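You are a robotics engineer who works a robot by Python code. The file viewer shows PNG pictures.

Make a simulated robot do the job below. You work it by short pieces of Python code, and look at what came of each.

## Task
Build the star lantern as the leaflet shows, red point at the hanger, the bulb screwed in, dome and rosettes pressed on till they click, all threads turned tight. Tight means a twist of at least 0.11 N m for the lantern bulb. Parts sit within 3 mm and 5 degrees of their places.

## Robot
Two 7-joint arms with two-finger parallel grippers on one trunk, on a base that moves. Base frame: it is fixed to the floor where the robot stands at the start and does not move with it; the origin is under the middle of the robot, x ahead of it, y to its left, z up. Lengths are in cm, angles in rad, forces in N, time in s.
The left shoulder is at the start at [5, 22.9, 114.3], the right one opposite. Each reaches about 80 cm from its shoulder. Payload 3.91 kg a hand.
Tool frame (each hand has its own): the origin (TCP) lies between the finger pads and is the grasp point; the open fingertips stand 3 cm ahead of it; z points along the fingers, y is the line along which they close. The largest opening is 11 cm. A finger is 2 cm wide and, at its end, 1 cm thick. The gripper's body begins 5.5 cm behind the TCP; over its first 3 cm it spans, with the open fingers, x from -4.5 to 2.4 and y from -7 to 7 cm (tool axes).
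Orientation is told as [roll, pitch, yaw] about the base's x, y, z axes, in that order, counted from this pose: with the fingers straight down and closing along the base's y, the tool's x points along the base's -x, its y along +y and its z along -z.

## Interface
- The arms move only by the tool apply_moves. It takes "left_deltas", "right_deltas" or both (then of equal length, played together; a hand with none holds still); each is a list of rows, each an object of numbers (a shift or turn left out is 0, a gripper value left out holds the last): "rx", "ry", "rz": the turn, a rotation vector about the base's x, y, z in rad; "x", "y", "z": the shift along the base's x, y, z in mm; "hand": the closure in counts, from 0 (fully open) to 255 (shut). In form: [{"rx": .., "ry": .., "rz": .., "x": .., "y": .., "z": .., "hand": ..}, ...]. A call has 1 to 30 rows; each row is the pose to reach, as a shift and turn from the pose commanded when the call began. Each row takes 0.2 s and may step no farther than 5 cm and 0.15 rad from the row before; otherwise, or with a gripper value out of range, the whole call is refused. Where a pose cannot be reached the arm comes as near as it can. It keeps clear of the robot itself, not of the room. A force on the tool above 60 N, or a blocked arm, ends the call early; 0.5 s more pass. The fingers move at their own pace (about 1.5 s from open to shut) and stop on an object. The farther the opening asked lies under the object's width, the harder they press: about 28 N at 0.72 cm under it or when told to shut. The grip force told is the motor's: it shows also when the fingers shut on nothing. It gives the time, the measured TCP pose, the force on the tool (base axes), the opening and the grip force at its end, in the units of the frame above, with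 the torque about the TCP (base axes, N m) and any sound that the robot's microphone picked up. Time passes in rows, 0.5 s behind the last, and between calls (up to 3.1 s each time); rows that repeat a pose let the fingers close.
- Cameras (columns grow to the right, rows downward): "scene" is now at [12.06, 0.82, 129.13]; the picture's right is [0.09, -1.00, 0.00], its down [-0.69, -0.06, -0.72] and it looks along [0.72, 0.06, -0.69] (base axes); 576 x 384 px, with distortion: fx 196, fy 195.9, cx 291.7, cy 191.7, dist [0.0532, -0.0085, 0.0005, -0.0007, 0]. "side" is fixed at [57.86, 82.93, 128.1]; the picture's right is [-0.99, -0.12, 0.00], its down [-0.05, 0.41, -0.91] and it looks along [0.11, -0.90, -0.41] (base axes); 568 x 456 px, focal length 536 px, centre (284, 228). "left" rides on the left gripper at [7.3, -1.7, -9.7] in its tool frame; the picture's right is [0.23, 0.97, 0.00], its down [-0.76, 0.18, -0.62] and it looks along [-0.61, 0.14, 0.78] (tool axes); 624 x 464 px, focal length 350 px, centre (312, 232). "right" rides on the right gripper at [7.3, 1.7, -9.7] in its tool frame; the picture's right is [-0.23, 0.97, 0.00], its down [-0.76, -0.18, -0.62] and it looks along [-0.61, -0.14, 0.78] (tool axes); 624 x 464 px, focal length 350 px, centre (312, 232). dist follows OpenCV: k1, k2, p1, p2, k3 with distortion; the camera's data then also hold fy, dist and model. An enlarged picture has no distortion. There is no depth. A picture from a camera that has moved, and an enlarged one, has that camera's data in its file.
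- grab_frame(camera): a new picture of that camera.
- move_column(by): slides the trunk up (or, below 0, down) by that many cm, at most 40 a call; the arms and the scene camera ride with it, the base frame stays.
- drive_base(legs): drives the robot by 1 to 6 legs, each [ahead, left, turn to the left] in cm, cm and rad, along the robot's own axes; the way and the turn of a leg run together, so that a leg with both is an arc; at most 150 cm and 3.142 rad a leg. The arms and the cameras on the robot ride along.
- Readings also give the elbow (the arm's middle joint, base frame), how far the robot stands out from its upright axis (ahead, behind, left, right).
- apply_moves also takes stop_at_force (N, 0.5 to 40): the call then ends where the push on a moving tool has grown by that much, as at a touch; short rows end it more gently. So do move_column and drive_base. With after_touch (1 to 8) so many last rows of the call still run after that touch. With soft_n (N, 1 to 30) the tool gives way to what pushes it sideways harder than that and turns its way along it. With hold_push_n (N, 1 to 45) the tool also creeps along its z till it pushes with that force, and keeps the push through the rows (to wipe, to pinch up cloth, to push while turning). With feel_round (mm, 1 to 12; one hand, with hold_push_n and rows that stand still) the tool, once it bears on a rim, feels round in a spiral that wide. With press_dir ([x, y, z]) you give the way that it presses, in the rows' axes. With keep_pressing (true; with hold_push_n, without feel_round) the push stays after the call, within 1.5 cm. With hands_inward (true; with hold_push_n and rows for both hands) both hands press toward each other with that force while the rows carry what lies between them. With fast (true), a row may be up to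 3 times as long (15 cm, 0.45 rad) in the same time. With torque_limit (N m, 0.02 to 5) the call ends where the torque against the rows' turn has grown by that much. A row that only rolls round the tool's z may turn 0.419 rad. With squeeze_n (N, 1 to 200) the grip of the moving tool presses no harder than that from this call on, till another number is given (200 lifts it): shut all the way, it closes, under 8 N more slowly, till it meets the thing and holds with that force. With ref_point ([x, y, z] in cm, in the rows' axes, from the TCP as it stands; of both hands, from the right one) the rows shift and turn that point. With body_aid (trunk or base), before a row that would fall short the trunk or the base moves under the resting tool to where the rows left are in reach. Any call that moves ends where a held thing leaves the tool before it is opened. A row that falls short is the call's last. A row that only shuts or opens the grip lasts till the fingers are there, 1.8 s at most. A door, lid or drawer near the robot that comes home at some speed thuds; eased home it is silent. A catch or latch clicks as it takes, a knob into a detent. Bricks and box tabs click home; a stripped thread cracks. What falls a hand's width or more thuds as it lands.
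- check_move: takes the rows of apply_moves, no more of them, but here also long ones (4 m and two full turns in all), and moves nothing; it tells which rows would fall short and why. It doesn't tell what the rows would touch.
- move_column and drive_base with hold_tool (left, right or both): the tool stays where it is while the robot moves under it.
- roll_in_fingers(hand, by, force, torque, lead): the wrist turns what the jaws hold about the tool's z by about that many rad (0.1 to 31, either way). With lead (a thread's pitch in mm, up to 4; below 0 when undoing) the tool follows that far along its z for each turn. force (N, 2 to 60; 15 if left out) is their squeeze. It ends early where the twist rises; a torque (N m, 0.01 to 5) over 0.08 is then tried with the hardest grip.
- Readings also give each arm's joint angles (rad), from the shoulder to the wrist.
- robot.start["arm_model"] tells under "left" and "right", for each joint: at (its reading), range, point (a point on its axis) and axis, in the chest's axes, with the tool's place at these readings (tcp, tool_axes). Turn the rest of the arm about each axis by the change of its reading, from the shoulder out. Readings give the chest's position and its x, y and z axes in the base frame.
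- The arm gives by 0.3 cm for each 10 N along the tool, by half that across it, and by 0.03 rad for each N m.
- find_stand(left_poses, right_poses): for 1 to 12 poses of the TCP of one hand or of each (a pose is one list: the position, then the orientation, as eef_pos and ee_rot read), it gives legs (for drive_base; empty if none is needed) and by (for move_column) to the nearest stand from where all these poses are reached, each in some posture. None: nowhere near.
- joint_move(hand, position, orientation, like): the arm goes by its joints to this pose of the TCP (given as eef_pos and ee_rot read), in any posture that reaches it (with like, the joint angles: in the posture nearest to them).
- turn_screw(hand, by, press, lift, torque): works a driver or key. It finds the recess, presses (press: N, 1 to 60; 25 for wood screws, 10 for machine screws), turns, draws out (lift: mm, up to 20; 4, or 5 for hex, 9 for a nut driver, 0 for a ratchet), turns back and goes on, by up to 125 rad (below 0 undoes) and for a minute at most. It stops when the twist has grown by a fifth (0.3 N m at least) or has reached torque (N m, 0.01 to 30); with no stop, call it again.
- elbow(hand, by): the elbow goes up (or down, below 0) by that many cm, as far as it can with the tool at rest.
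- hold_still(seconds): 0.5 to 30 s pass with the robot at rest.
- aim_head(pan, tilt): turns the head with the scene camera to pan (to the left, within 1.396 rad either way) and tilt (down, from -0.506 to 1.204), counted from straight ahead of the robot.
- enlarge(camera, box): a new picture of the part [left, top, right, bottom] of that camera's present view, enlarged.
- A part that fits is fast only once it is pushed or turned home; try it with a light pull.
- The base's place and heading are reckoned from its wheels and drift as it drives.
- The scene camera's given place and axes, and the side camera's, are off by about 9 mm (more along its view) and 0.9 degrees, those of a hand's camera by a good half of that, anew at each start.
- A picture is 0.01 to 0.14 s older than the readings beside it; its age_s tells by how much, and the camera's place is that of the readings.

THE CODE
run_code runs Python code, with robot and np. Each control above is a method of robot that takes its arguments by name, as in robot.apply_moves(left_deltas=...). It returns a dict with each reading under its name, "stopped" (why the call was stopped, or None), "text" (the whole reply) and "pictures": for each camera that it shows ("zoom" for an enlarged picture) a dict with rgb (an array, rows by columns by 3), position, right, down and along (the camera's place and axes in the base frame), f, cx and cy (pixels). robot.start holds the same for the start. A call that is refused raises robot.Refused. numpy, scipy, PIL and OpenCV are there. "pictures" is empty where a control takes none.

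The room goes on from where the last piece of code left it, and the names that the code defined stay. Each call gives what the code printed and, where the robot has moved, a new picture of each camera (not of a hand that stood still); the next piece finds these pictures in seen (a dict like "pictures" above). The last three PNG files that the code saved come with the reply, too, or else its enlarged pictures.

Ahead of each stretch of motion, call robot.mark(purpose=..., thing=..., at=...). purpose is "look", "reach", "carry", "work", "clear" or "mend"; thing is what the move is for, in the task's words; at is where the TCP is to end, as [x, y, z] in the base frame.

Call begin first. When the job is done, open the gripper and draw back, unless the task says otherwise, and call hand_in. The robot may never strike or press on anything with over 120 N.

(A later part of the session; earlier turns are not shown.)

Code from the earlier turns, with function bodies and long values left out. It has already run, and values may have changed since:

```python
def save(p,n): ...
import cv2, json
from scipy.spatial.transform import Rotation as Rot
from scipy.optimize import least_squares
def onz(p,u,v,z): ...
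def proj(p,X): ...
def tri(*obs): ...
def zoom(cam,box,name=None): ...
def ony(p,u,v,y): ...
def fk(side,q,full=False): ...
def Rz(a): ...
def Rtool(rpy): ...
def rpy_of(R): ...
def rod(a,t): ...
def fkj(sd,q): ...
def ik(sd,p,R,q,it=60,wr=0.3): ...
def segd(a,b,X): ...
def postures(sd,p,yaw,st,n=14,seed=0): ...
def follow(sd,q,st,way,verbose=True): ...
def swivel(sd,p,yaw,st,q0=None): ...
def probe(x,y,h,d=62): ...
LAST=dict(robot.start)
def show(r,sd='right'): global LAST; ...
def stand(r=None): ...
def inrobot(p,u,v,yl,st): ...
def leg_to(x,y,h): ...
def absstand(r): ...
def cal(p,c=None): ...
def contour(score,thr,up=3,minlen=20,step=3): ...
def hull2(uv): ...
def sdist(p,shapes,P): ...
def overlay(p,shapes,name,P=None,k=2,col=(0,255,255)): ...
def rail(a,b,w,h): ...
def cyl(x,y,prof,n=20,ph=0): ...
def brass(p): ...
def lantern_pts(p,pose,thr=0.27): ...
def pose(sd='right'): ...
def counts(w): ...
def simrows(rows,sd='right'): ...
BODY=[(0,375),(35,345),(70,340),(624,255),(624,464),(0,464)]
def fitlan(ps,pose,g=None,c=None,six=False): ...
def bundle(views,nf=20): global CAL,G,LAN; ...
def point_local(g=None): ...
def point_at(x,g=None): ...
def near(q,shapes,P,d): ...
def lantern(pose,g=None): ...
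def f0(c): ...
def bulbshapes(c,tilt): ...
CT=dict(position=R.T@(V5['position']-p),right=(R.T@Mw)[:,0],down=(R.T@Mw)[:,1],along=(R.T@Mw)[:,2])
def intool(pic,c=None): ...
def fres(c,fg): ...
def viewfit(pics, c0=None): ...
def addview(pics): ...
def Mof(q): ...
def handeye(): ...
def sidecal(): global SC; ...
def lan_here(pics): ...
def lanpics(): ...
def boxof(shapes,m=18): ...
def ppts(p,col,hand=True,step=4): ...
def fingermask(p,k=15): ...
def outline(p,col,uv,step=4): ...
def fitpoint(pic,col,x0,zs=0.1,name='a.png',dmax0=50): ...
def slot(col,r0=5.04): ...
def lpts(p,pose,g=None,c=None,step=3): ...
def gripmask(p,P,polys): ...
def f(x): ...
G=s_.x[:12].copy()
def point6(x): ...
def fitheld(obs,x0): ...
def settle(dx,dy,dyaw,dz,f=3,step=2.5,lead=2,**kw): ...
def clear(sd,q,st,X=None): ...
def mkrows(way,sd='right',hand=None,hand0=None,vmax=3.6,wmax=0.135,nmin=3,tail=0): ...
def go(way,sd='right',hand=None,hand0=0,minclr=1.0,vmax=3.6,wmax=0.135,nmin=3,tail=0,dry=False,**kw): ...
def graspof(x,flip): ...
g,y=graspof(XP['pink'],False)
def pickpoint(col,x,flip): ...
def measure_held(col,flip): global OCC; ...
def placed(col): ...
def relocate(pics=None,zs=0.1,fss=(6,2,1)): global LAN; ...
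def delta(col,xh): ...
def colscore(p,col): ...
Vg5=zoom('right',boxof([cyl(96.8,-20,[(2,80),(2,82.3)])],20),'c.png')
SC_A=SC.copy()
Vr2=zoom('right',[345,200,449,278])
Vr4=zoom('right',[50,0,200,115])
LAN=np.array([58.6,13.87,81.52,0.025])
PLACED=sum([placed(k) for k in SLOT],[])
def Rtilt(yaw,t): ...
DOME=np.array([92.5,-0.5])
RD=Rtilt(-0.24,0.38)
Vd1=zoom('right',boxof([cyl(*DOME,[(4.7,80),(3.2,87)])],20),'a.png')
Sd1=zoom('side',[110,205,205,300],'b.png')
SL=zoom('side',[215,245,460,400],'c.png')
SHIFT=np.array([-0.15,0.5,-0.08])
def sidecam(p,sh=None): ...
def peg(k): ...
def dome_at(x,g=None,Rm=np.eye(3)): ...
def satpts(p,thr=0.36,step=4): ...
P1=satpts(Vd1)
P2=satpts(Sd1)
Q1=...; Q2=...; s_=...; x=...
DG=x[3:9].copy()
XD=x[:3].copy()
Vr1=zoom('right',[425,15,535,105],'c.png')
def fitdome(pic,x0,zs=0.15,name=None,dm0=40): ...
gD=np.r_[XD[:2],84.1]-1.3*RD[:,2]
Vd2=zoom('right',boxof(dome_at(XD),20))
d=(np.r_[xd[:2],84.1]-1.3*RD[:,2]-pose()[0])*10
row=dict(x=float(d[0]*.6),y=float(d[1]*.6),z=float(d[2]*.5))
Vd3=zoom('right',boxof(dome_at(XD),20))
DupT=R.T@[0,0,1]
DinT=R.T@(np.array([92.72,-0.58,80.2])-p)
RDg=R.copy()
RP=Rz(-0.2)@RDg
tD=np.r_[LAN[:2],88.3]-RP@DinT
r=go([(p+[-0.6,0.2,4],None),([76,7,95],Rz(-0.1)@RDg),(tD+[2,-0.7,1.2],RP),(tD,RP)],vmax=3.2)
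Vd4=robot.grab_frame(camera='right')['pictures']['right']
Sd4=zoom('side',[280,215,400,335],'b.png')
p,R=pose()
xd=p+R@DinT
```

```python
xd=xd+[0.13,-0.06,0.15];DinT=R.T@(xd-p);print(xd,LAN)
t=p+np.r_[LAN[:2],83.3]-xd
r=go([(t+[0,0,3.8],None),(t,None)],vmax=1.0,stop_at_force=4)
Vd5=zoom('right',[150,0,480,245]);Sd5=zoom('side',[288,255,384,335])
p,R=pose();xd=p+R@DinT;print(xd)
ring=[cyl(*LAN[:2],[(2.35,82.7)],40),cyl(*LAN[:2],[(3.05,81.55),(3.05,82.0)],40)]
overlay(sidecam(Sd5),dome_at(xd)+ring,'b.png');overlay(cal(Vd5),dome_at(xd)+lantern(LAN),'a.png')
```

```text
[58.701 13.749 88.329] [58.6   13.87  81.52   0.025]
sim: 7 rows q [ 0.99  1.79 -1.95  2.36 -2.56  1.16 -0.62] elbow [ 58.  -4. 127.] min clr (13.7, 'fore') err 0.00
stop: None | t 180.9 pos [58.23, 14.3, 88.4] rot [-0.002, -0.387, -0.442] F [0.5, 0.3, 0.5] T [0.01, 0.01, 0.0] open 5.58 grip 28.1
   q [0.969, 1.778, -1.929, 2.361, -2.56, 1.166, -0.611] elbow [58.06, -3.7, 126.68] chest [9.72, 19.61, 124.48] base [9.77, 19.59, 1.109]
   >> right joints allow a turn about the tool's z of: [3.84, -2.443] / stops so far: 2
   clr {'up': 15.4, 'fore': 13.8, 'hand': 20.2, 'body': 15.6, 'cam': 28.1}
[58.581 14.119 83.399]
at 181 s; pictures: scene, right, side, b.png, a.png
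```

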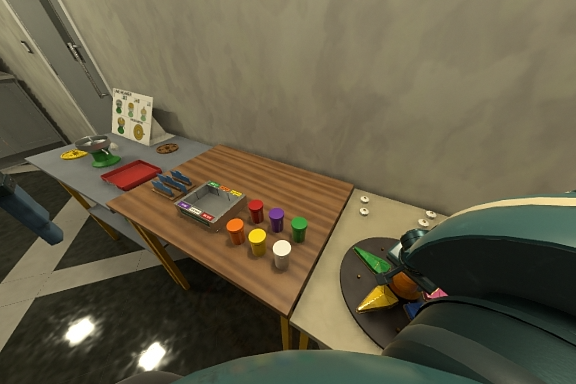

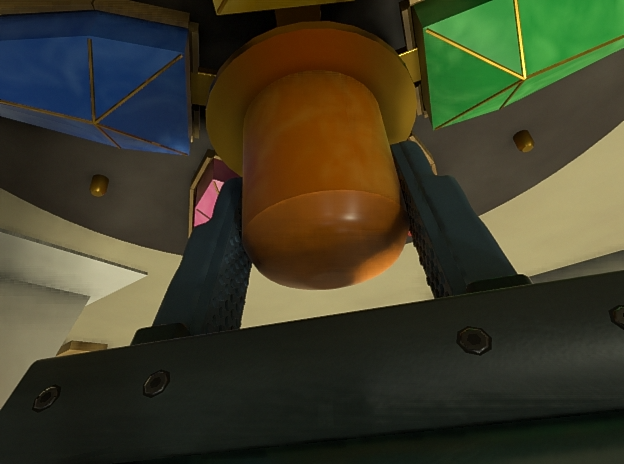

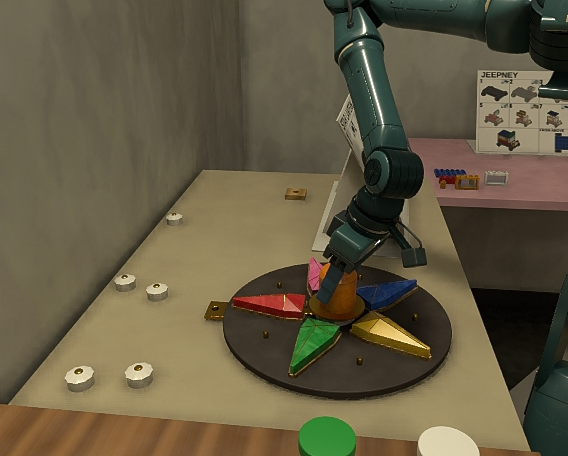

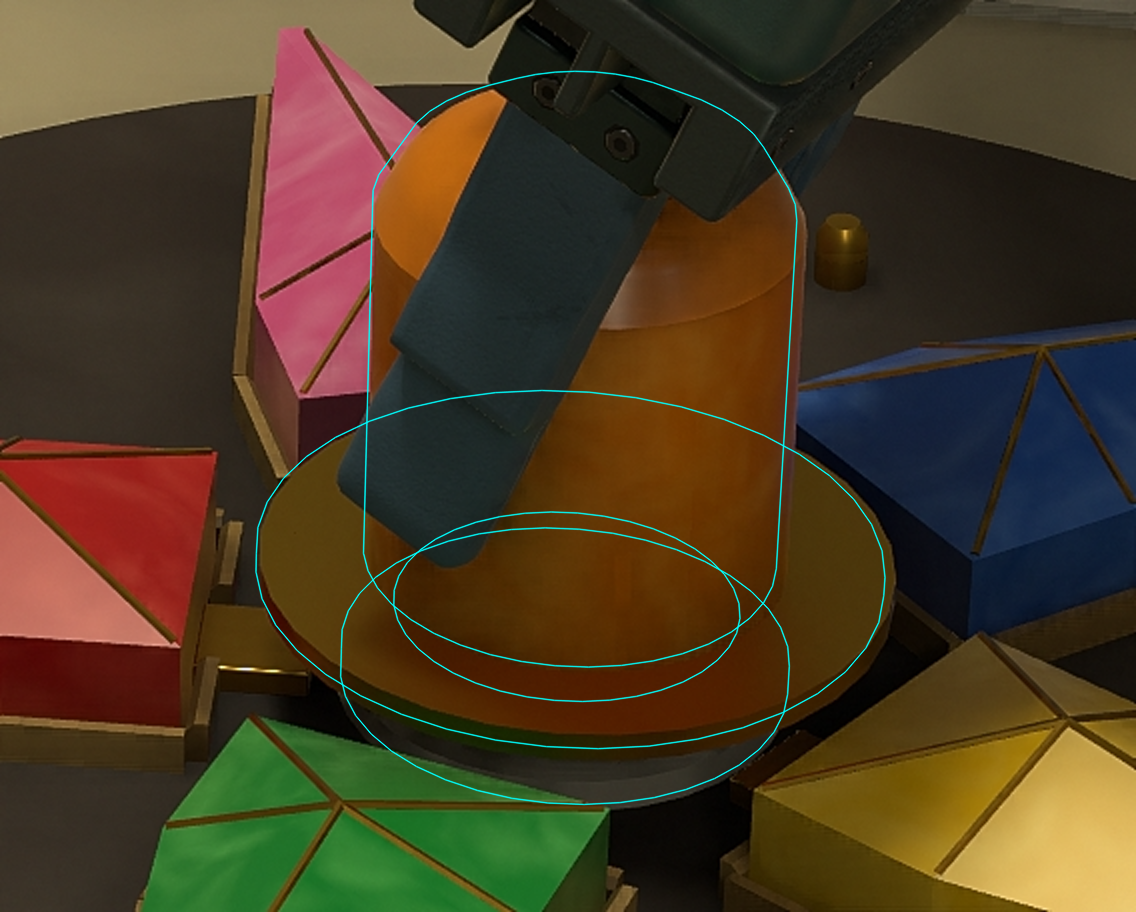

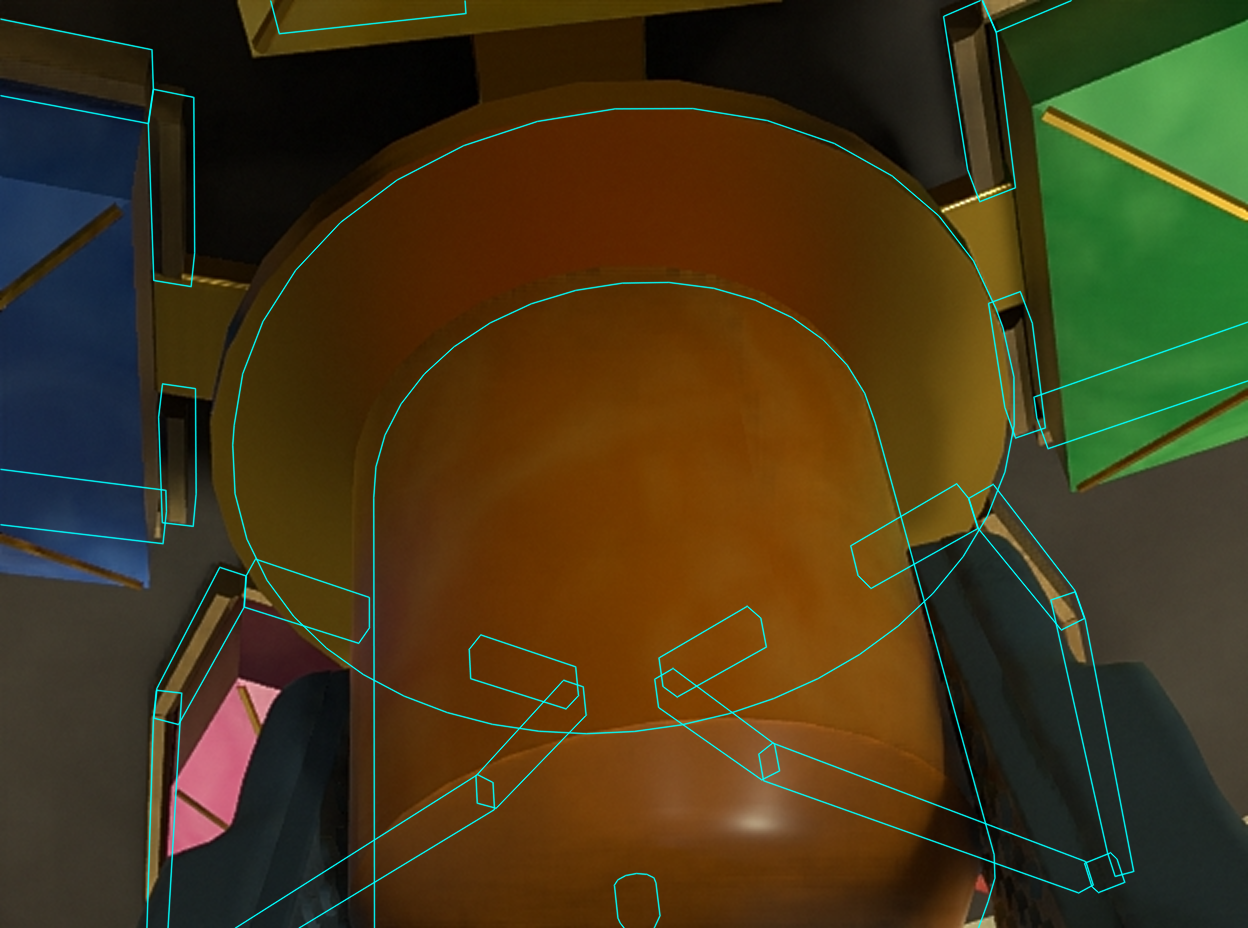

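```python
r=settle(0.11,-0.15,0,1.6,f=4,step=2.0)
Vd6=zoom('right',[150,0,480,245],'a.png');Sd6=zoom('side',[288,255,384,335],'b.png')
```

```text
stop: stopped in row 8 (right hand): the force on the tool changed by as much as was asked; the commanded pose now lies on the row's line, as far along as the tool got | t 182.9 pos [58.41, 13.99, 87.2] rot [-0.002, -0.387, -0.442] F [-0.5, -0.1, 1.5] T [-0.01, 0.0, 0.01] open 5.58 grip 27.9
   q [0.951, 1.752, -1.948, 2.328, -2.588, 1.138, -0.583] elbow [58.32, -3.09, 126.13] chest [9.69, 19.6, 124.47] base [9.77, 19.59, 1.109]
   >> right joints allow a turn about the tool's z of: [3.84, -2.443] / stops so far: 2 / stopped in row 8 (right hand): the force on the tool changed by as much as was asked; the commanded pose now lies on the row's line, as far along as the tool got
at 183 s; pictures: scene, right, side, a.png, b.png
```

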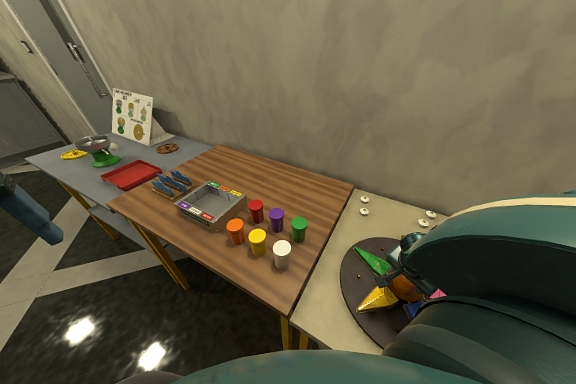

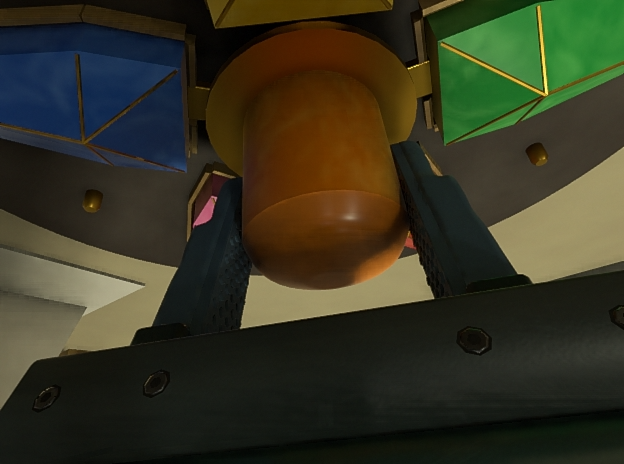

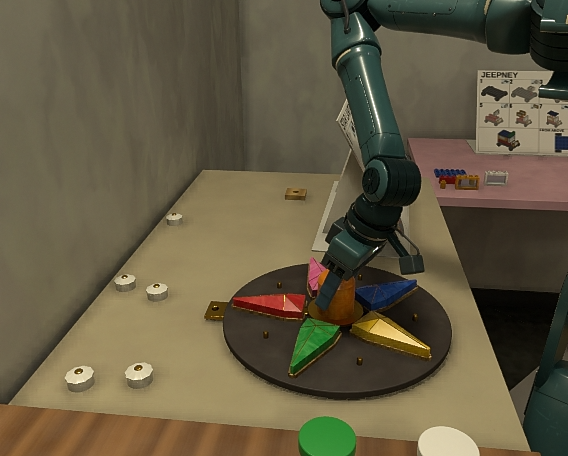

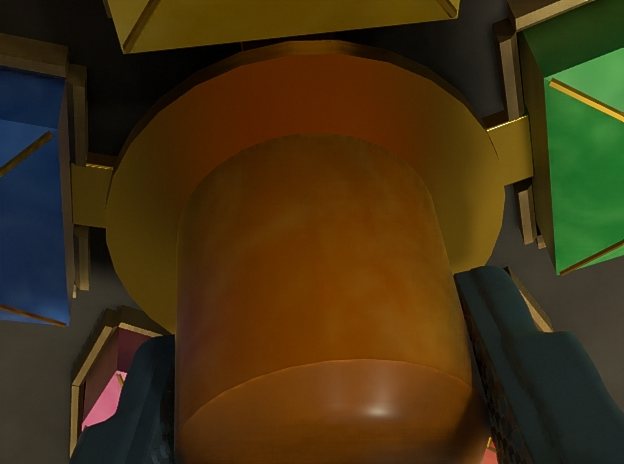

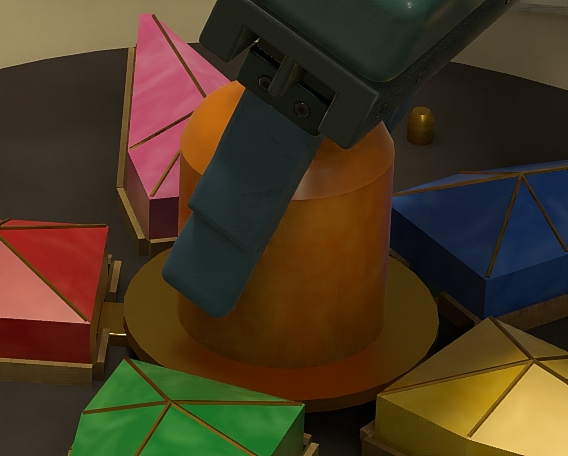

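```python
p,_=pose();robot.mark(purpose='work',thing='dome',at=[float(p[0]),float(p[1]),float(p[2]-0.2)])
r=show(robot.apply_moves(right_deltas=[{} for _ in range(6)],hold_push_n=22,press_dir=[0,0,-1]))
Vd7=zoom('right',[150,0,480,245],'a.png');Sd7=zoom('side',[288,255,384,335],'b.png')
```

```text
stop: None | t 184.3 pos [58.28, 14.0, 87.12] rot [-0.004, -0.389, -0.442] F [-0.5, -3.6, 21.1] T [0.0, 0.15, 0.05] open 5.58 grip 27.7
   q [0.948, 1.744, -1.948, 2.321, -2.592, 1.138, -0.578] elbow [58.49, -3.1, 125.98] chest [9.65, 19.55, 124.56] base [9.77, 19.59, 1.109]
   >> right joints allow a turn about the tool's z of: [3.665, -2.443] / heard: snap / stops so far: 2
at 184 s; pictures: scene, side, a.png, b.png
```

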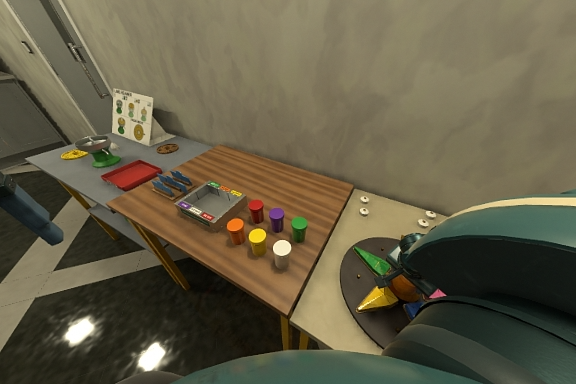

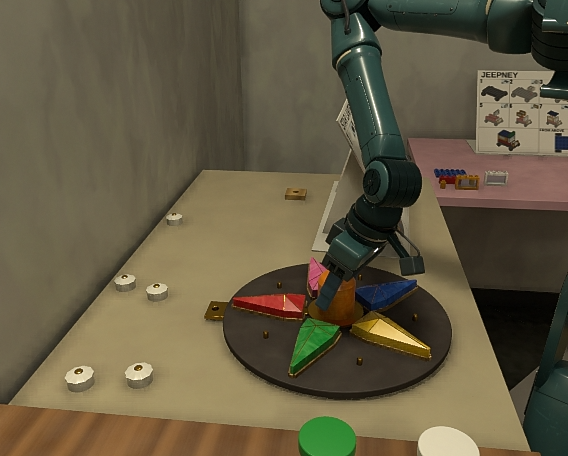

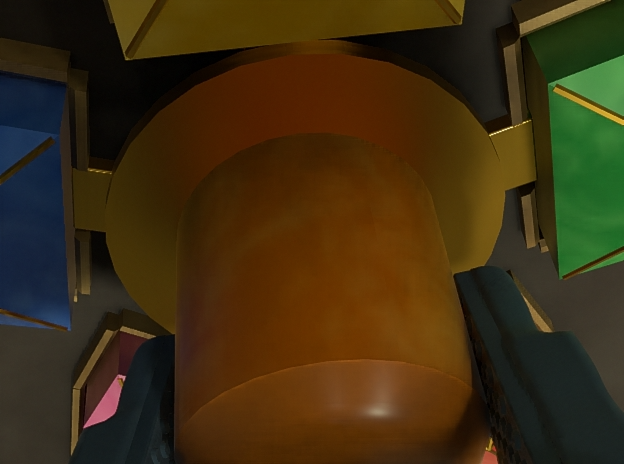

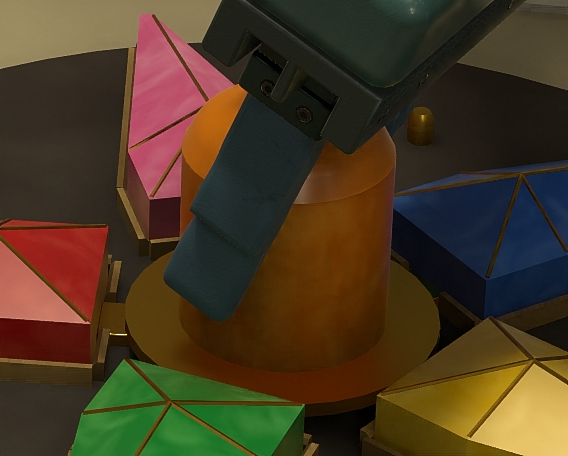

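```python
r=show(robot.apply_moves(right_deltas=[dict(z=3),dict(z=6),dict(z=7.5),dict(z=7.5),dict(z=7.5)]))
Sd8=zoom('side',[288,255,384,335],'b.png')
```

```text
stop: None | t 185.4 pos [58.28, 13.99, 87.12] rot [-0.004, -0.387, -0.442] F [-1.0, 0.0, -1.1] T [-0.04, -0.08, -0.03] open 5.58 grip 28.2
   q [0.944, 1.747, -1.946, 2.327, -2.594, 1.14, -0.576] elbow [58.66, -2.99, 126.16] chest [9.89, 19.72, 124.49] base [9.77, 19.6, 1.109]
   >> right joints allow a turn about the tool's z of: [3.84, -2.443] / stops so far: 2
at 185 s; pictures: scene, side, b.png
```

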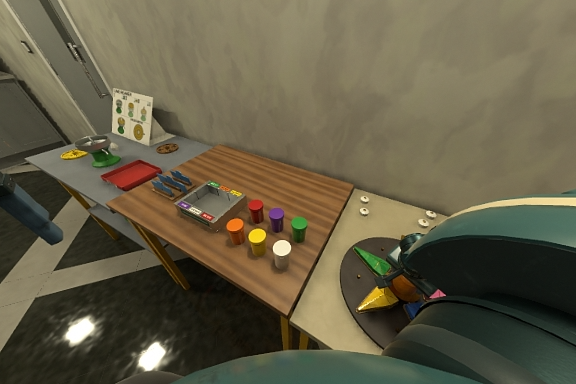

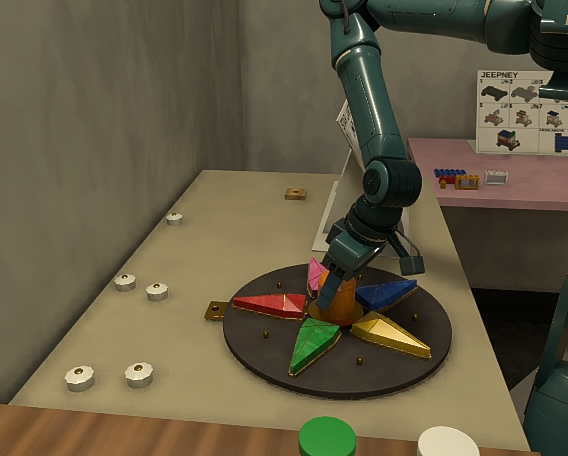

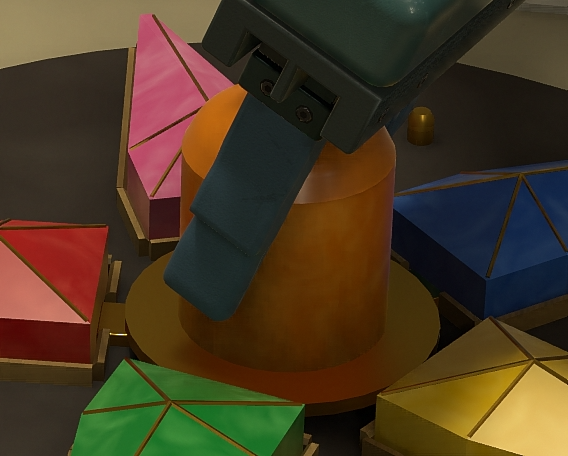

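```python
r=show(robot.apply_moves(right_deltas=[dict(z=1.0),dict(z=1.0),dict(z=1.0)]))
Sd9=zoom('side',[288,255,384,335],'b.png')
RG=np.array([1.85,1.35,1.75,1.75]) # star radius, rim height, knob height, body radius
def star(x,g=None):
    g=RG if g is None else g;a=x[3]+np.arange(10)*np.pi/5;return np.stack([x[0]+g[0]*np.cos(a),x[1]+g[0]*np.sin(a),np.full(10,x[2]+g[1])],1)
def ros_at(x,g=None):
    g=RG if g is None else g
    return [cyl(x[0],x[1],[(g[3],x[2]),(g[3],x[2]+g[1]-.2)],30),star(x,g),cyl(x[0],x[1],[(0.55,x[2]+g[2])],16)]
def starres(q,x,pts,knob,g=None):
    uv=proj(q,star(x,g));pts=np.array(pts,float);j=np.linalg.norm(pts[:,None]-uv[None],axis=2).argmin(1)
    return np.r_[(uv[j]-pts).ravel(),proj(q,[x[0],x[1],x[2]+(RG if g is None else g)[2]])[0]-knob]
def starinit(q,pts,knob,z):
    c=onz(q,*knob,z+RG[2]);X=np.array([onz(q,*a,z+RG[1]) for a in pts])-c;ph=np.angle(np.sum(np.exp(10j*np.arctan2(X[:,1],X[:,0]))))/10;return np.r_[c[:2],z,ph]
RO={'r4':(Vr4,[(168,45),(293,55),(406,141),(464,263),(451,371),(378,428),(271,420),(166,351),(95,237),(93,119)],(258,261),[(290,34),(400,78),(470,155),(500,250),(485,330)]),
'r1':(Vr1,[(342,126),(451,126),(501,190),(477,286),(396,370),(292,421),(198,423),(145,374),(153,283),(227,189)],(332,314),[(113,250),(150,150),(250,68),(345,44),(410,65)]),
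'r5':(Vg5,[(257,189),(330,183),(388,211),(413,264),(395,316),(342,351),(276,356),(219,331),(190,283),(203,228)],(303,292),[(198,205),(240,152),(300,135),(360,150),(396,190)])}
XRo={}
for k,(pic,pts,kn,bot) in RO.items():
    q=cal(pic);x0=starinit(q,pts,kn,80.15)
    s_=least_squares(lambda x:np.r_[starres(q,x[:4],pts,kn,x[4:]),sdist(q,ros_at(x[:4],x[4:])[:1],np.array(bot,float)),(x[2]-80.15)*100],np.r_[x0,RG]);print(k,s_.x,np.abs(s_.fun).max());XRo[k]=s_.x[:4]
save(Vr2,'a.png')
```

```text
stop: None | t 186.1 pos [58.28, 13.99, 87.12] rot [-0.004, -0.387, -0.442] F [-0.5, 1.9, -4.8] T [-0.04, -0.07, -0.02] open 5.58 grip 28.2
   q [0.944, 1.747, -1.946, 2.327, -2.594, 1.14, -0.576] elbow [58.66, -2.99, 126.16] chest [9.91, 19.72, 124.49] base [9.77, 19.59, 1.109]
   >> right joints allow a turn about the tool's z of: [3.84, -2.443] / stops so far: 2
r4 [83.789 31.31  80.15   0.295  1.843  1.39   1.9    1.76 ] 1.6379590394894876
r1 [95.979  8.286 80.15  -0.201  1.839  1.548  2.051  1.725] 2.794726462017934
r5 [ 97.14  -20.31   80.15   -0.023   1.858   1.454   1.965   1.783] 1.182391087220367
at 186 s; pictures: scene, side, b.png, a.png
```

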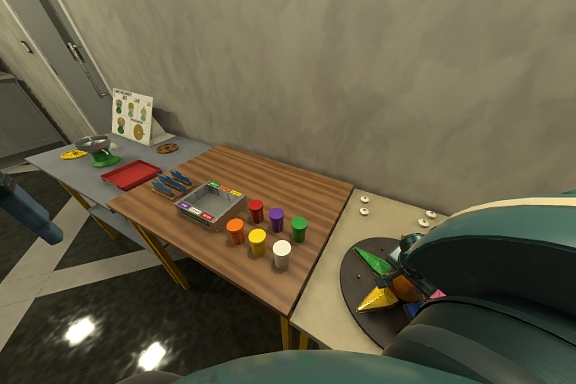

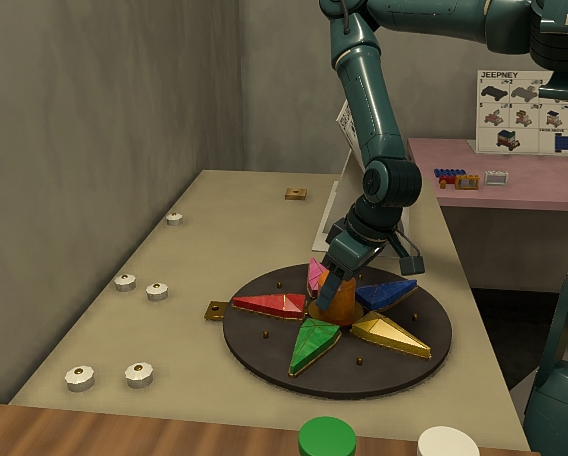

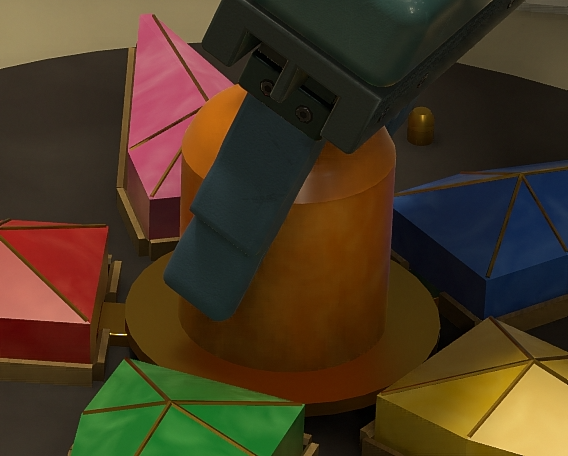

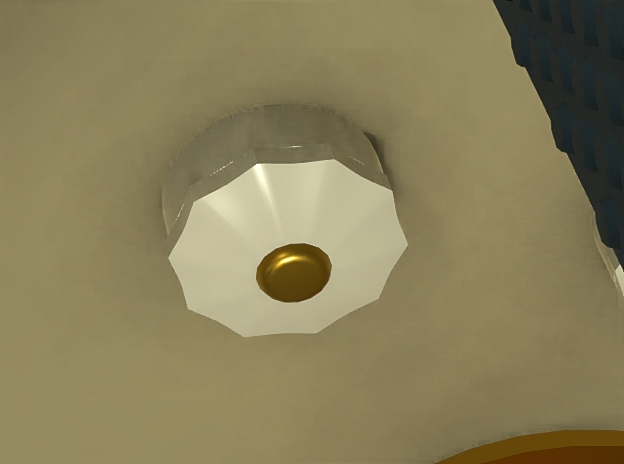

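```python
RG=np.array([1.845,1.45,1.96,1.76])
def backp(q,P,z):
    D=q['along']+((P[:,0]-q['cx'])/q['f'])[:,None]*q['right']+((P[:,1]-q['cy'])/q['f'])[:,None]*q['down'];return q['position']+D*((z-q['position'][2])/D[:,2])[:,None]
def fitros(pic,x0,zs=0.1,name='a.png',q=None):
    q=q or cal(pic);a=brass(pic);t=a.sum(2)+10;sat=(a[...,0]-a[...,2])/t;u0=proj(q,[x0[0],x0[1],x0[2]+RG[2]])[0];px=q['f']/np.linalg.norm(q['position']-x0[:3])
    m=cv2.morphologyEx((sat>0.27).astype(np.uint8),cv2.MORPH_CLOSE,np.ones((5,5)));cs,_=cv2.findContours(m,cv2.RETR_EXTERNAL,cv2.CHAIN_APPROX_NONE);best=None
    for c_ in cs:
        h=cv2.convexHull(c_);A=cv2.contourArea(h)
        if 0.3<A/px**2<1.9 and cv2.contourArea(c_)>0.8*A:
            M=cv2.moments(h);u=np.array([M['m10'],M['m01']])/M['m00']+0.5
            ring=[sat[int(np.clip(u[1]+dv*px,0,463)),int(np.clip(u[0]+du*px,0,sat.shape[1]-1))] for du,dv in ((1.1,0),(-1.1,0),(0,-.9))]
            if np.median(ring)<0.14 and (best is None or np.linalg.norm(u-u0)<np.linalg.norm(best-u0)):best=u
    assert best is not None,'no knob'
    c=onz(q,*best,x0[2]+RG[2]);x=np.r_[c[:2],x0[2],0];L=cv2.GaussianBlur(np.log(a[...,2]+15),(0,0),0.8);ph=np.arange(160)*2*np.pi/160;rr=np.linspace(1.5,2.1,41)
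    X=np.stack([x[0]+rr[None]*np.cos(ph)[:,None],x[1]+rr[None]*np.sin(ph)[:,None],np.full((160,41),x[2]+RG[1])],2);uv=proj(q,X.reshape(-1,3)).reshape(160,41,2).astype(np.float32)
    S=cv2.remap(L,uv[...,0]-.5,uv[...,1]-.5,cv2.INTER_LINEAR,borderMode=cv2.BORDER_REPLICATE);g_=S[:,:-2]-S[:,2:];j=g_.argmax(1)+1;ok=g_.max(1)>0.03;P=uv[np.arange(160),j][ok].astype(float)
    r_=rr[j][ok];x[3]=np.angle(np.sum((r_-np.convolve(np.r_[r_[-8:],r_,r_[:7]],np.ones(16)/16,'valid'))*np.exp(10j*ph[ok])))/10
    def f(x):
        Y=backp(q,P,x[2]+RG[1])[:,:2]-x[:2];an=np.arctan2(Y[:,1],Y[:,0])
        return np.r_[(np.hypot(*Y.T)-(RG[0]-0.135*np.abs(np.sin(5*(an-x[3])))))*px,np.tile(proj(q,[x[0],x[1],x[2]+RG[2]])[0]-best,8),np.full(9,(x[2]-x0[2])/zs)]
    s_=least_squares(f,x,loss='cauchy',f_scale=1.5);x=s_.x;print('rosette',x,'fit %.2f'%np.median(np.abs(s_.fun)),len(P))
    if name:overlay(q,ros_at(x),name,P,k=1)
    return x
XRo['r2']=fitros(Vr2,np.array([89.2,10.4,80.15,0]),name='c.png');fitros(Vr4,XRo['r4'],name=None);XRo['r1']=fitros(Vr1,XRo['r1'],name=None)
def rosgrasp(x,yaw0,tilt):
    k=np.round((yaw0-x[3])/(np.pi/5));yaw=x[3]+k*np.pi/5   # closing line then runs between two star points
    R=Rtilt(yaw,tilt);s_=0.7*np.sin(tilt);C=np.array([x[0],x[1],x[2]+0.35+(1-s_)*np.sin(tilt)]);return C-R@np.array([s_,0,3]),R,yaw
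def handclear(p,R):
    X=np.vstack([cyl(*LAN[:2],[(2.8,z) for z in (84,85,86,87,87.7)]+[(1.7,88.7),(0.5,88.7)],24)]+[np.vstack([V,(V+V[-1])/2]) for V in PLACED[::2]]);Y=(X-p)@R
    def bx(lo,hi): return np.linalg.norm(np.maximum(np.maximum(np.array(lo)-Y,Y-np.array(hi)),0),axis=1).min()
    return dict(body=bx([-4.5,-7,-13],[2.6,7,-5.5]),cam=np.linalg.norm(Y-[8.1,1.9,-10.9],axis=1).min()-2.4,arm=bx([2,0,-13],[8,3,-10.5]),fing=bx([-1,-4,-5.5],[1,4,3]))
def pathclear(way):
    p0,Ra=pose();m={}
    for r_ in mkrows(way,vmax=1.5,wmax=0.08):
        c=handclear(p0+np.array([r_[k] for k in 'xyz'])/10,Rot.from_rotvec([r_[k] for k in ('rx','ry','rz')]).as_matrix()@Ra)
        for k,v in c.items():m[k]=round(float(min(v,m.get(k,99))),1)
    print('hand to lantern',m);return m
g,Rg_,yw=rosgrasp(XRo['r2'],-0.1,0.2);print(g,yw)
p,R=pose()
robot.mark(purpose='clear',thing='dome',at=[float(v) for v in p+[0,0,6]])
r=show(robot.apply_moves(right_deltas=[dict(z=-1.3),dict(z=-1.3,hand=counts(7.0))]))
robot.mark(purpose='reach',thing='rosette',at=[float(v) for v in g])
r=go([(p+[0,0,5.5],None),(p+[7,-0.5,7.5],None),(g-4.5*Rg_[:,2],Rg_)],hand=counts(6),hand0=5)
xr=fitros(zoom('right',boxof(ros_at(XRo['r2']),30)),XRo['r2']);zoom('side',[215,235,460,400],'b.png')
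```

```text
rosette [89.147 10.673 80.18  -0.203] fit 0.24 160
Traceback (most recent call last):
  File "code84", line 25, in <module>
    XRo['r2']=fitros(Vr2,np.array([89.2,10.4,80.15,0]),name='c.png');fitros(Vr4,XRo['r4'],name=None);XRo['r1']=fitros(Vr1,XRo['r1'],name=None)
                                                                     ~~~~~~^^^^^^^^^^^^^^^^^^^^^^^^^
  File "code84", line 14, in fitros
    assert best is not None,'no knob'
           ^^^^^^^^^^^^^^^^
AssertionError: no knob
at 186 s; pictures: c.png
```

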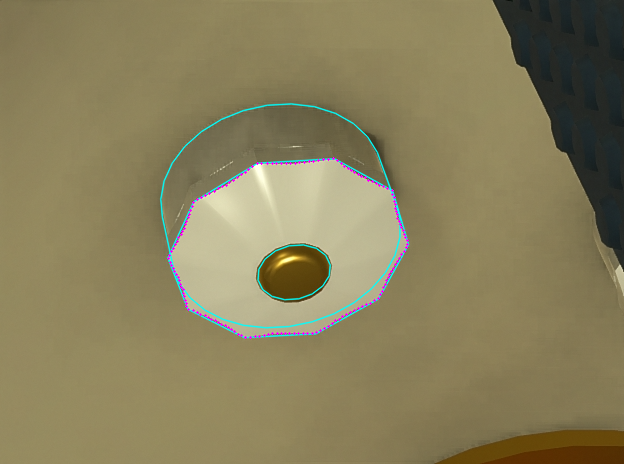

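```python
def fitros(pic,x0,zs=0.1,name='a.png',q=None):
    q=q or cal(pic);a=brass(pic);t=a.sum(2)+10;sat=(a[...,0]-a[...,2])/t;u0=proj(q,[x0[0],x0[1],x0[2]+RG[2]])[0];px=q['f']/((x0[:3]+[0,0,1.9]-q['position'])@q['along'])
    m=cv2.morphologyEx((sat>0.27).astype(np.uint8),cv2.MORPH_CLOSE,np.ones((5,5)));cs,_=cv2.findContours(m,cv2.RETR_EXTERNAL,cv2.CHAIN_APPROX_NONE);best=None
    for c_ in cs:
        h=cv2.convexHull(c_);A=cv2.contourArea(h)
        if 0.3<A/px**2<1.9 and cv2.contourArea(c_)>0.6*A:
            M=cv2.moments(h);u=np.array([M['m10'],M['m01']])/M['m00']+0.5
            ring=[sat[int(np.clip(u[1]+dv*px,0,463)),int(np.clip(u[0]+du*px,0,sat.shape[1]-1))] for du,dv in ((1.0,-.2),(-1.0,-.2),(0,-.9))]
            if np.median(ring)<0.14 and (best is None or np.linalg.norm(u-u0)<np.linalg.norm(best-u0)):best=u
    assert best is not None,'no knob'
    c=onz(q,*best,x0[2]+RG[2]);x=np.r_[c[:2],x0[2],0];L=cv2.GaussianBlur(np.log(a[...,2]+15),(0,0),0.8);ph=np.arange(160)*2*np.pi/160;rr=np.linspace(1.5,2.1,41)
    X=np.stack([x[0]+rr[None]*np.cos(ph)[:,None],x[1]+rr[None]*np.sin(ph)[:,None],np.full((160,41),x[2]+RG[1])],2);uv=proj(q,X.reshape(-1,3)).reshape(160,41,2).astype(np.float32)
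    S=cv2.remap(L,uv[...,0]-.5,uv[...,1]-.5,cv2.INTER_LINEAR,borderMode=cv2.BORDER_REPLICATE);g_=S[:,:-2]-S[:,2:];j=g_.argmax(1)+1;ok=g_.max(1)>0.03;P=uv[np.arange(160),j][ok].astype(float)
    r_=rr[j][ok];x[3]=np.angle(np.sum((r_-np.convolve(np.r_[r_[-8:],r_,r_[:7]],np.ones(16)/16,'valid'))*np.exp(10j*ph[ok])))/10
    def f(x):
        Y=backp(q,P,x[2]+RG[1])[:,:2]-x[:2];an=np.arctan2(Y[:,1],Y[:,0])
        return np.r_[(np.hypot(*Y.T)-(RG[0]-0.135*np.abs(np.sin(5*(an-x[3])))))*px,np.tile(proj(q,[x[0],x[1],x[2]+RG[2]])[0]-best,8),np.full(9,(x[2]-x0[2])/zs)]
    s_=least_squares(f,x,loss='cauchy',f_scale=1.5);x=s_.x;print('rosette',x,'fit %.2f'%np.median(np.abs(s_.fun)),len(P))
    if name:overlay(q,ros_at(x),name,P,k=1)
    return x
fitros(Vr4,XRo['r4'],name=None);XRo['r1']=fitros(Vr1,XRo['r1'],name=None)
def rosgrasp(x,yaw0,tilt):
    k=np.round((yaw0-x[3])/(np.pi/5));yaw=x[3]+k*np.pi/5   # closing line then runs between two star points
    R=Rtilt(yaw,tilt);s_=0.7*np.sin(tilt);C=np.array([x[0],x[1],x[2]+0.35+(1-s_)*np.sin(tilt)]);return C-R@np.array([s_,0,3]),R,yaw
def handclear(p,R):
    X=np.vstack([cyl(*LAN[:2],[(2.8,z) for z in (84,85,86,87,87.7)]+[(1.7,88.7),(0.5,88.7)],24)]+[np.vstack([V,(V+V[-1])/2]) for V in PLACED[::2]]);Y=(X-p)@R
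    def bx(lo,hi): return np.linalg.norm(np.maximum(np.maximum(np.array(lo)-Y,Y-np.array(hi)),0),axis=1).min()
    return dict(body=bx([-4.5,-7,-13],[2.6,7,-5.5]),cam=np.linalg.norm(Y-[8.1,1.9,-10.9],axis=1).min()-2.4,arm=bx([2,0,-13],[8,3,-10.5]),fing=bx([-1.8,-4,-5.5],[1.8,4,3.5]))
def pathclear(way):
    p0,Ra=pose();m={}
    for r_ in mkrows(way,vmax=1.5,wmax=0.08):
        c=handclear(p0+np.array([r_[k] for k in 'xyz'])/10,Rot.from_rotvec([r_[k] for k in ('rx','ry','rz')]).as_matrix()@Ra)
        for k,v in c.items():m[k]=round(float(min(v,m.get(k,99))),1)
    print('hand to lantern',m);return m
g,Rg_,yw=rosgrasp(XRo['r2'],-0.1,0.2);print(g,yw)
p,R=pose()
robot.mark(purpose='clear',thing='dome',at=[float(v) for v in p+[0,0,6]])
r=show(robot.apply_moves(right_deltas=[dict(z=-1.3),dict(z=-1.3,hand=counts(7.0))]))
robot.mark(purpose='reach',thing='rosette',at=[float(v) for v in g])
r=go([(p+[0,0,5.8],None),(p+[7,-0.5,7.5],None),(g-4.5*Rg_[:,2],Rg_)],hand=counts(6),hand0=5)
xr=fitros(zoom('right',boxof(ros_at(XRo['r2']),30)),XRo['r2']);zoom('side',[215,235,460,400],'b.png')
```

```text
rosette [83.809 31.31  80.132  0.298] fit 0.34 160
rosette [95.942  8.274 80.291 -0.2  ] fit 0.47 160
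[88.697 10.765 83.669] -0.20329732557031338
stop: None | t 186.8 pos [58.35, 13.94, 87.34] rot [0.001, -0.382, -0.443] F [0.3, -0.9, -0.9] T [0.02, -0.03, -0.02] open 6.97 grip 0.0
   q [0.944, 1.758, -1.943, 2.328, -2.592, 1.127, -0.583] elbow [58.43, -2.94, 126.05] chest [9.89, 19.71, 124.5] base [9.77, 19.59, 1.109]
   >> right joints allow a turn about the tool's z of: [3.84, -2.443] / stops so far: 2
sim: 12 rows q [ 1.03  1.56 -1.74  1.06 -1.35  0.82 -2.35] elbow [ 61.   2. 123.] min clr (13.7, 'fore') err 0.01
stop: None | t 189.7 pos [87.9, 11.06, 87.73] rot [0.003, -0.199, -0.202] F [-0.5, 0.5, -0.5] T [0.01, 0.0, -0.01] open 5.97 grip 0.0
   q [1.007, 1.552, -1.714, 1.051, -1.347, 0.815, -2.353] elbow [61.03, 1.76, 123.04] chest [9.77, 19.71, 124.6] base [9.77, 19.59, 1.109]
   >> right joints allow a turn about the tool's z of: [5.236, -0.524] / stops so far: 2
   clr {'up': 14.3, 'fore': 14.2, 'hand': 27.0, 'body': 26.5, 'cam': 28.8}
rosette [89.274 10.673 80.155 -0.2  ] fit 0.39 153
at 190 s; pictures: scene, right, side, a.png, b.png
```

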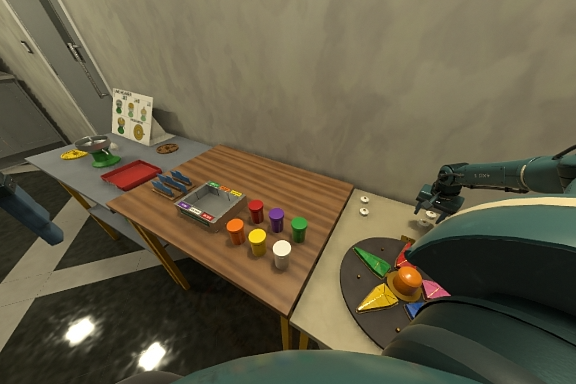

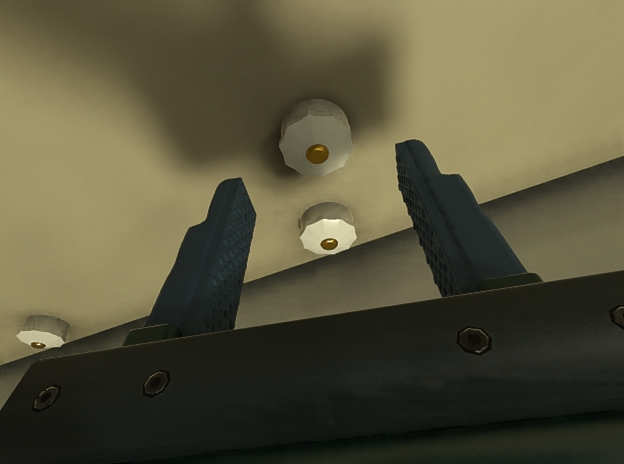

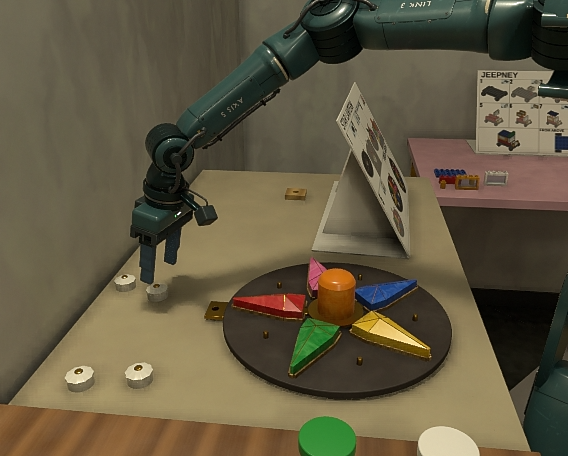

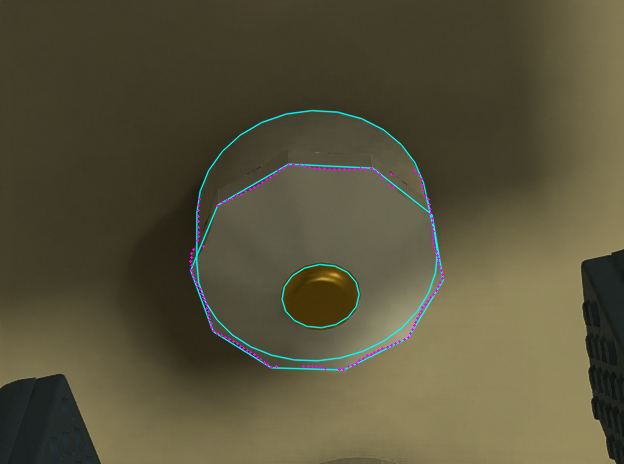

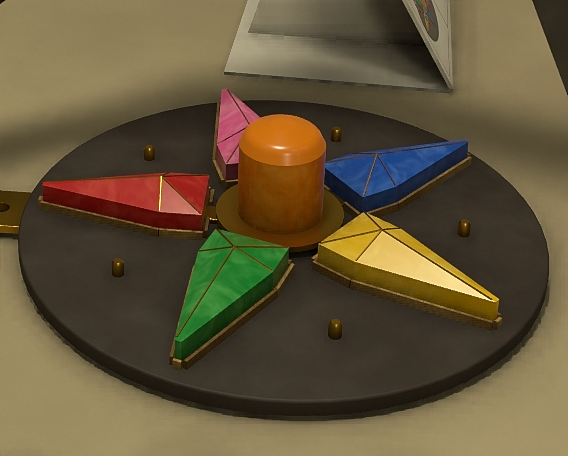

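```python
def pose(sd='right'):
    if sd!='right': return np.array(LAST[sd+'_eef_pos'],float),Rtool(LAST[sd+'_ee_rot'])
    f_=robot.grab_frame(camera='right')['pictures']['right'];R=Rot.from_matrix(Mof(f_)@Mof(CT).T).as_matrix();return f_['position']-R@CT['position'],R
print(pose()[0],rpy_of(pose()[1]))
XRo['r1']=fitros(zoom('right',[275,190,379,268]),XRo['r1'],name=None)
def pickros(x,yaw0,tilt):
    global RinT,RupT,Rgr
    g,R,yw=rosgrasp(x,yaw0,tilt)
    robot.mark(purpose='reach',thing='rosette',at=[float(v) for v in g])
    r=go([(g-2*R[:,2],R),(g+[0,0,0.1],R)],vmax=0.9,stop_at_force=5,hand=counts(5.6));assert r['stopped'] is None
    x2=fitros(zoom('right',boxof(ros_at(x),25)),x,name=None);d=(rosgrasp(np.r_[x2[:3],x[3]],yaw0,tilt)[0]-pose()[0])*10;print('rest',d);assert np.linalg.norm(d)<6
    row=dict(x=float(d[0]*.8),y=float(d[1]*.8),z=float(d[2]*.8))
    r=show(robot.apply_moves(right_deltas=[dict(row,hand=counts(4.7)),dict(row,hand=255)],squeeze_n=200));assert 3.1<r['right_opening']<3.75
    x3=fitros(zoom('right',boxof(ros_at(x),25)),x2,name='a.png');p,R=pose();RinT=R.T@(x3[:3]-p);RupT=R.T@[0,0,1];Rgr=R.copy();print('in tool',RinT)
pickros(xr,-0.2,0.2)
for dy in (-0.3,-0.6,-0.9):
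    RP=Rz(dy)@Rgr;t=peg(3)-RP@RinT;print(dy,t,{k:round(float(v),1) for k,v in handclear(t,RP).items()})
p,_=pose();RP=Rz(-0.3)@Rgr;t=peg(3)-RP@RinT
way=[(p+[-1,-0.2,4],None),([73,3,91.5],Rz(-0.1)@Rgr),(t+[2.5,-0.3,6],RP),(t+[0,0,2.1],RP)]
pathclear(way);go(way,dry=True);go(way+[(t,RP)],dry=True)
```

```text
[87.916 11.059 87.968] [ 0.005 -0.2   -0.202]
rosette [95.919  8.541 80.156 -0.195] fit 0.49 160
sim: 7 rows q [ 0.91  1.42 -1.76  0.86 -1.17  0.73 -2.48] elbow [ 62.   5. 120.] min clr (14.2, 'fore') err 0.01
stop: None | t 192.0 pos [88.69, 10.81, 83.8] rot [-0.003, -0.206, -0.199] F [0.5, -0.6, 0.2] T [-0.02, 0.03, 0.0] open 5.61 grip 0.1
   q [0.904, 1.422, -1.745, 0.867, -1.19, 0.733, -2.461] elbow [61.96, 4.59, 120.52] chest [9.77, 19.71, 124.6] base [9.77, 19.59, 1.109]
   >> right joints allow a turn about the tool's z of: [5.411, -0.524] / stops so far: 2
   clr {'up': 14.1, 'fore': 14.2, 'hand': 27.8, 'body': 26.4, 'cam': 28.7}
rosette [89.226 10.536 80.085 -0.206] fit 0.57 123
rest [ 0.281 -0.53  -2.454]
stop: None | t 192.8 pos [88.79, 10.77, 83.66] rot [-0.003, -0.206, -0.2] F [0.7, 0.2, -0.3] T [0.0, 0.01, 0.01] open 3.55 grip 27.6
   q [0.897, 1.419, -1.744, 0.86, -1.182, 0.73, -2.466] elbow [61.98, 4.73, 120.16] chest [9.78, 19.71, 124.59] base [9.77, 19.59, 1.109]
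   >> right joints allow a turn about the tool's z of: [5.411, -0.524] / stops so far: 2
rosette [89.237 10.636 80.221 -0.204] fit 0.75 123
in tool [0.258 0.018 3.536]
-0.3 [54.707  2.412 85.034] {'body': 3.2, 'cam': 8.3, 'arm': 9.6, 'fing': 0.8}
-0.6 [54.79   2.527 85.034] {'body': 2.5, 'cam': 7.1, 'arm': 8.2, 'fing': 1.1}
-0.9 [54.902  2.612 85.034] {'body': 3.0, 'cam': 4.9, 'arm': 6.3, 'fing': 0.9}
hand to lantern {'body': 4.7, 'cam': 8.6, 'arm': 10.7, 'fing': 1.1}
sim: 14 rows q [ 1.13  2.2  -2.3   2.31 -2.58  0.74 -0.93] elbow [ 49. -12. 131.] min clr (3.4, 'body') err 0.01
sim: 14 rows q [ 1.2   2.14 -2.4   2.26 -2.64  0.73 -0.87] elbow [ 50. -11. 129.] min clr (3.3, 'body') err 0.01
at 193 s; pictures: scene, right, side, a.png
```

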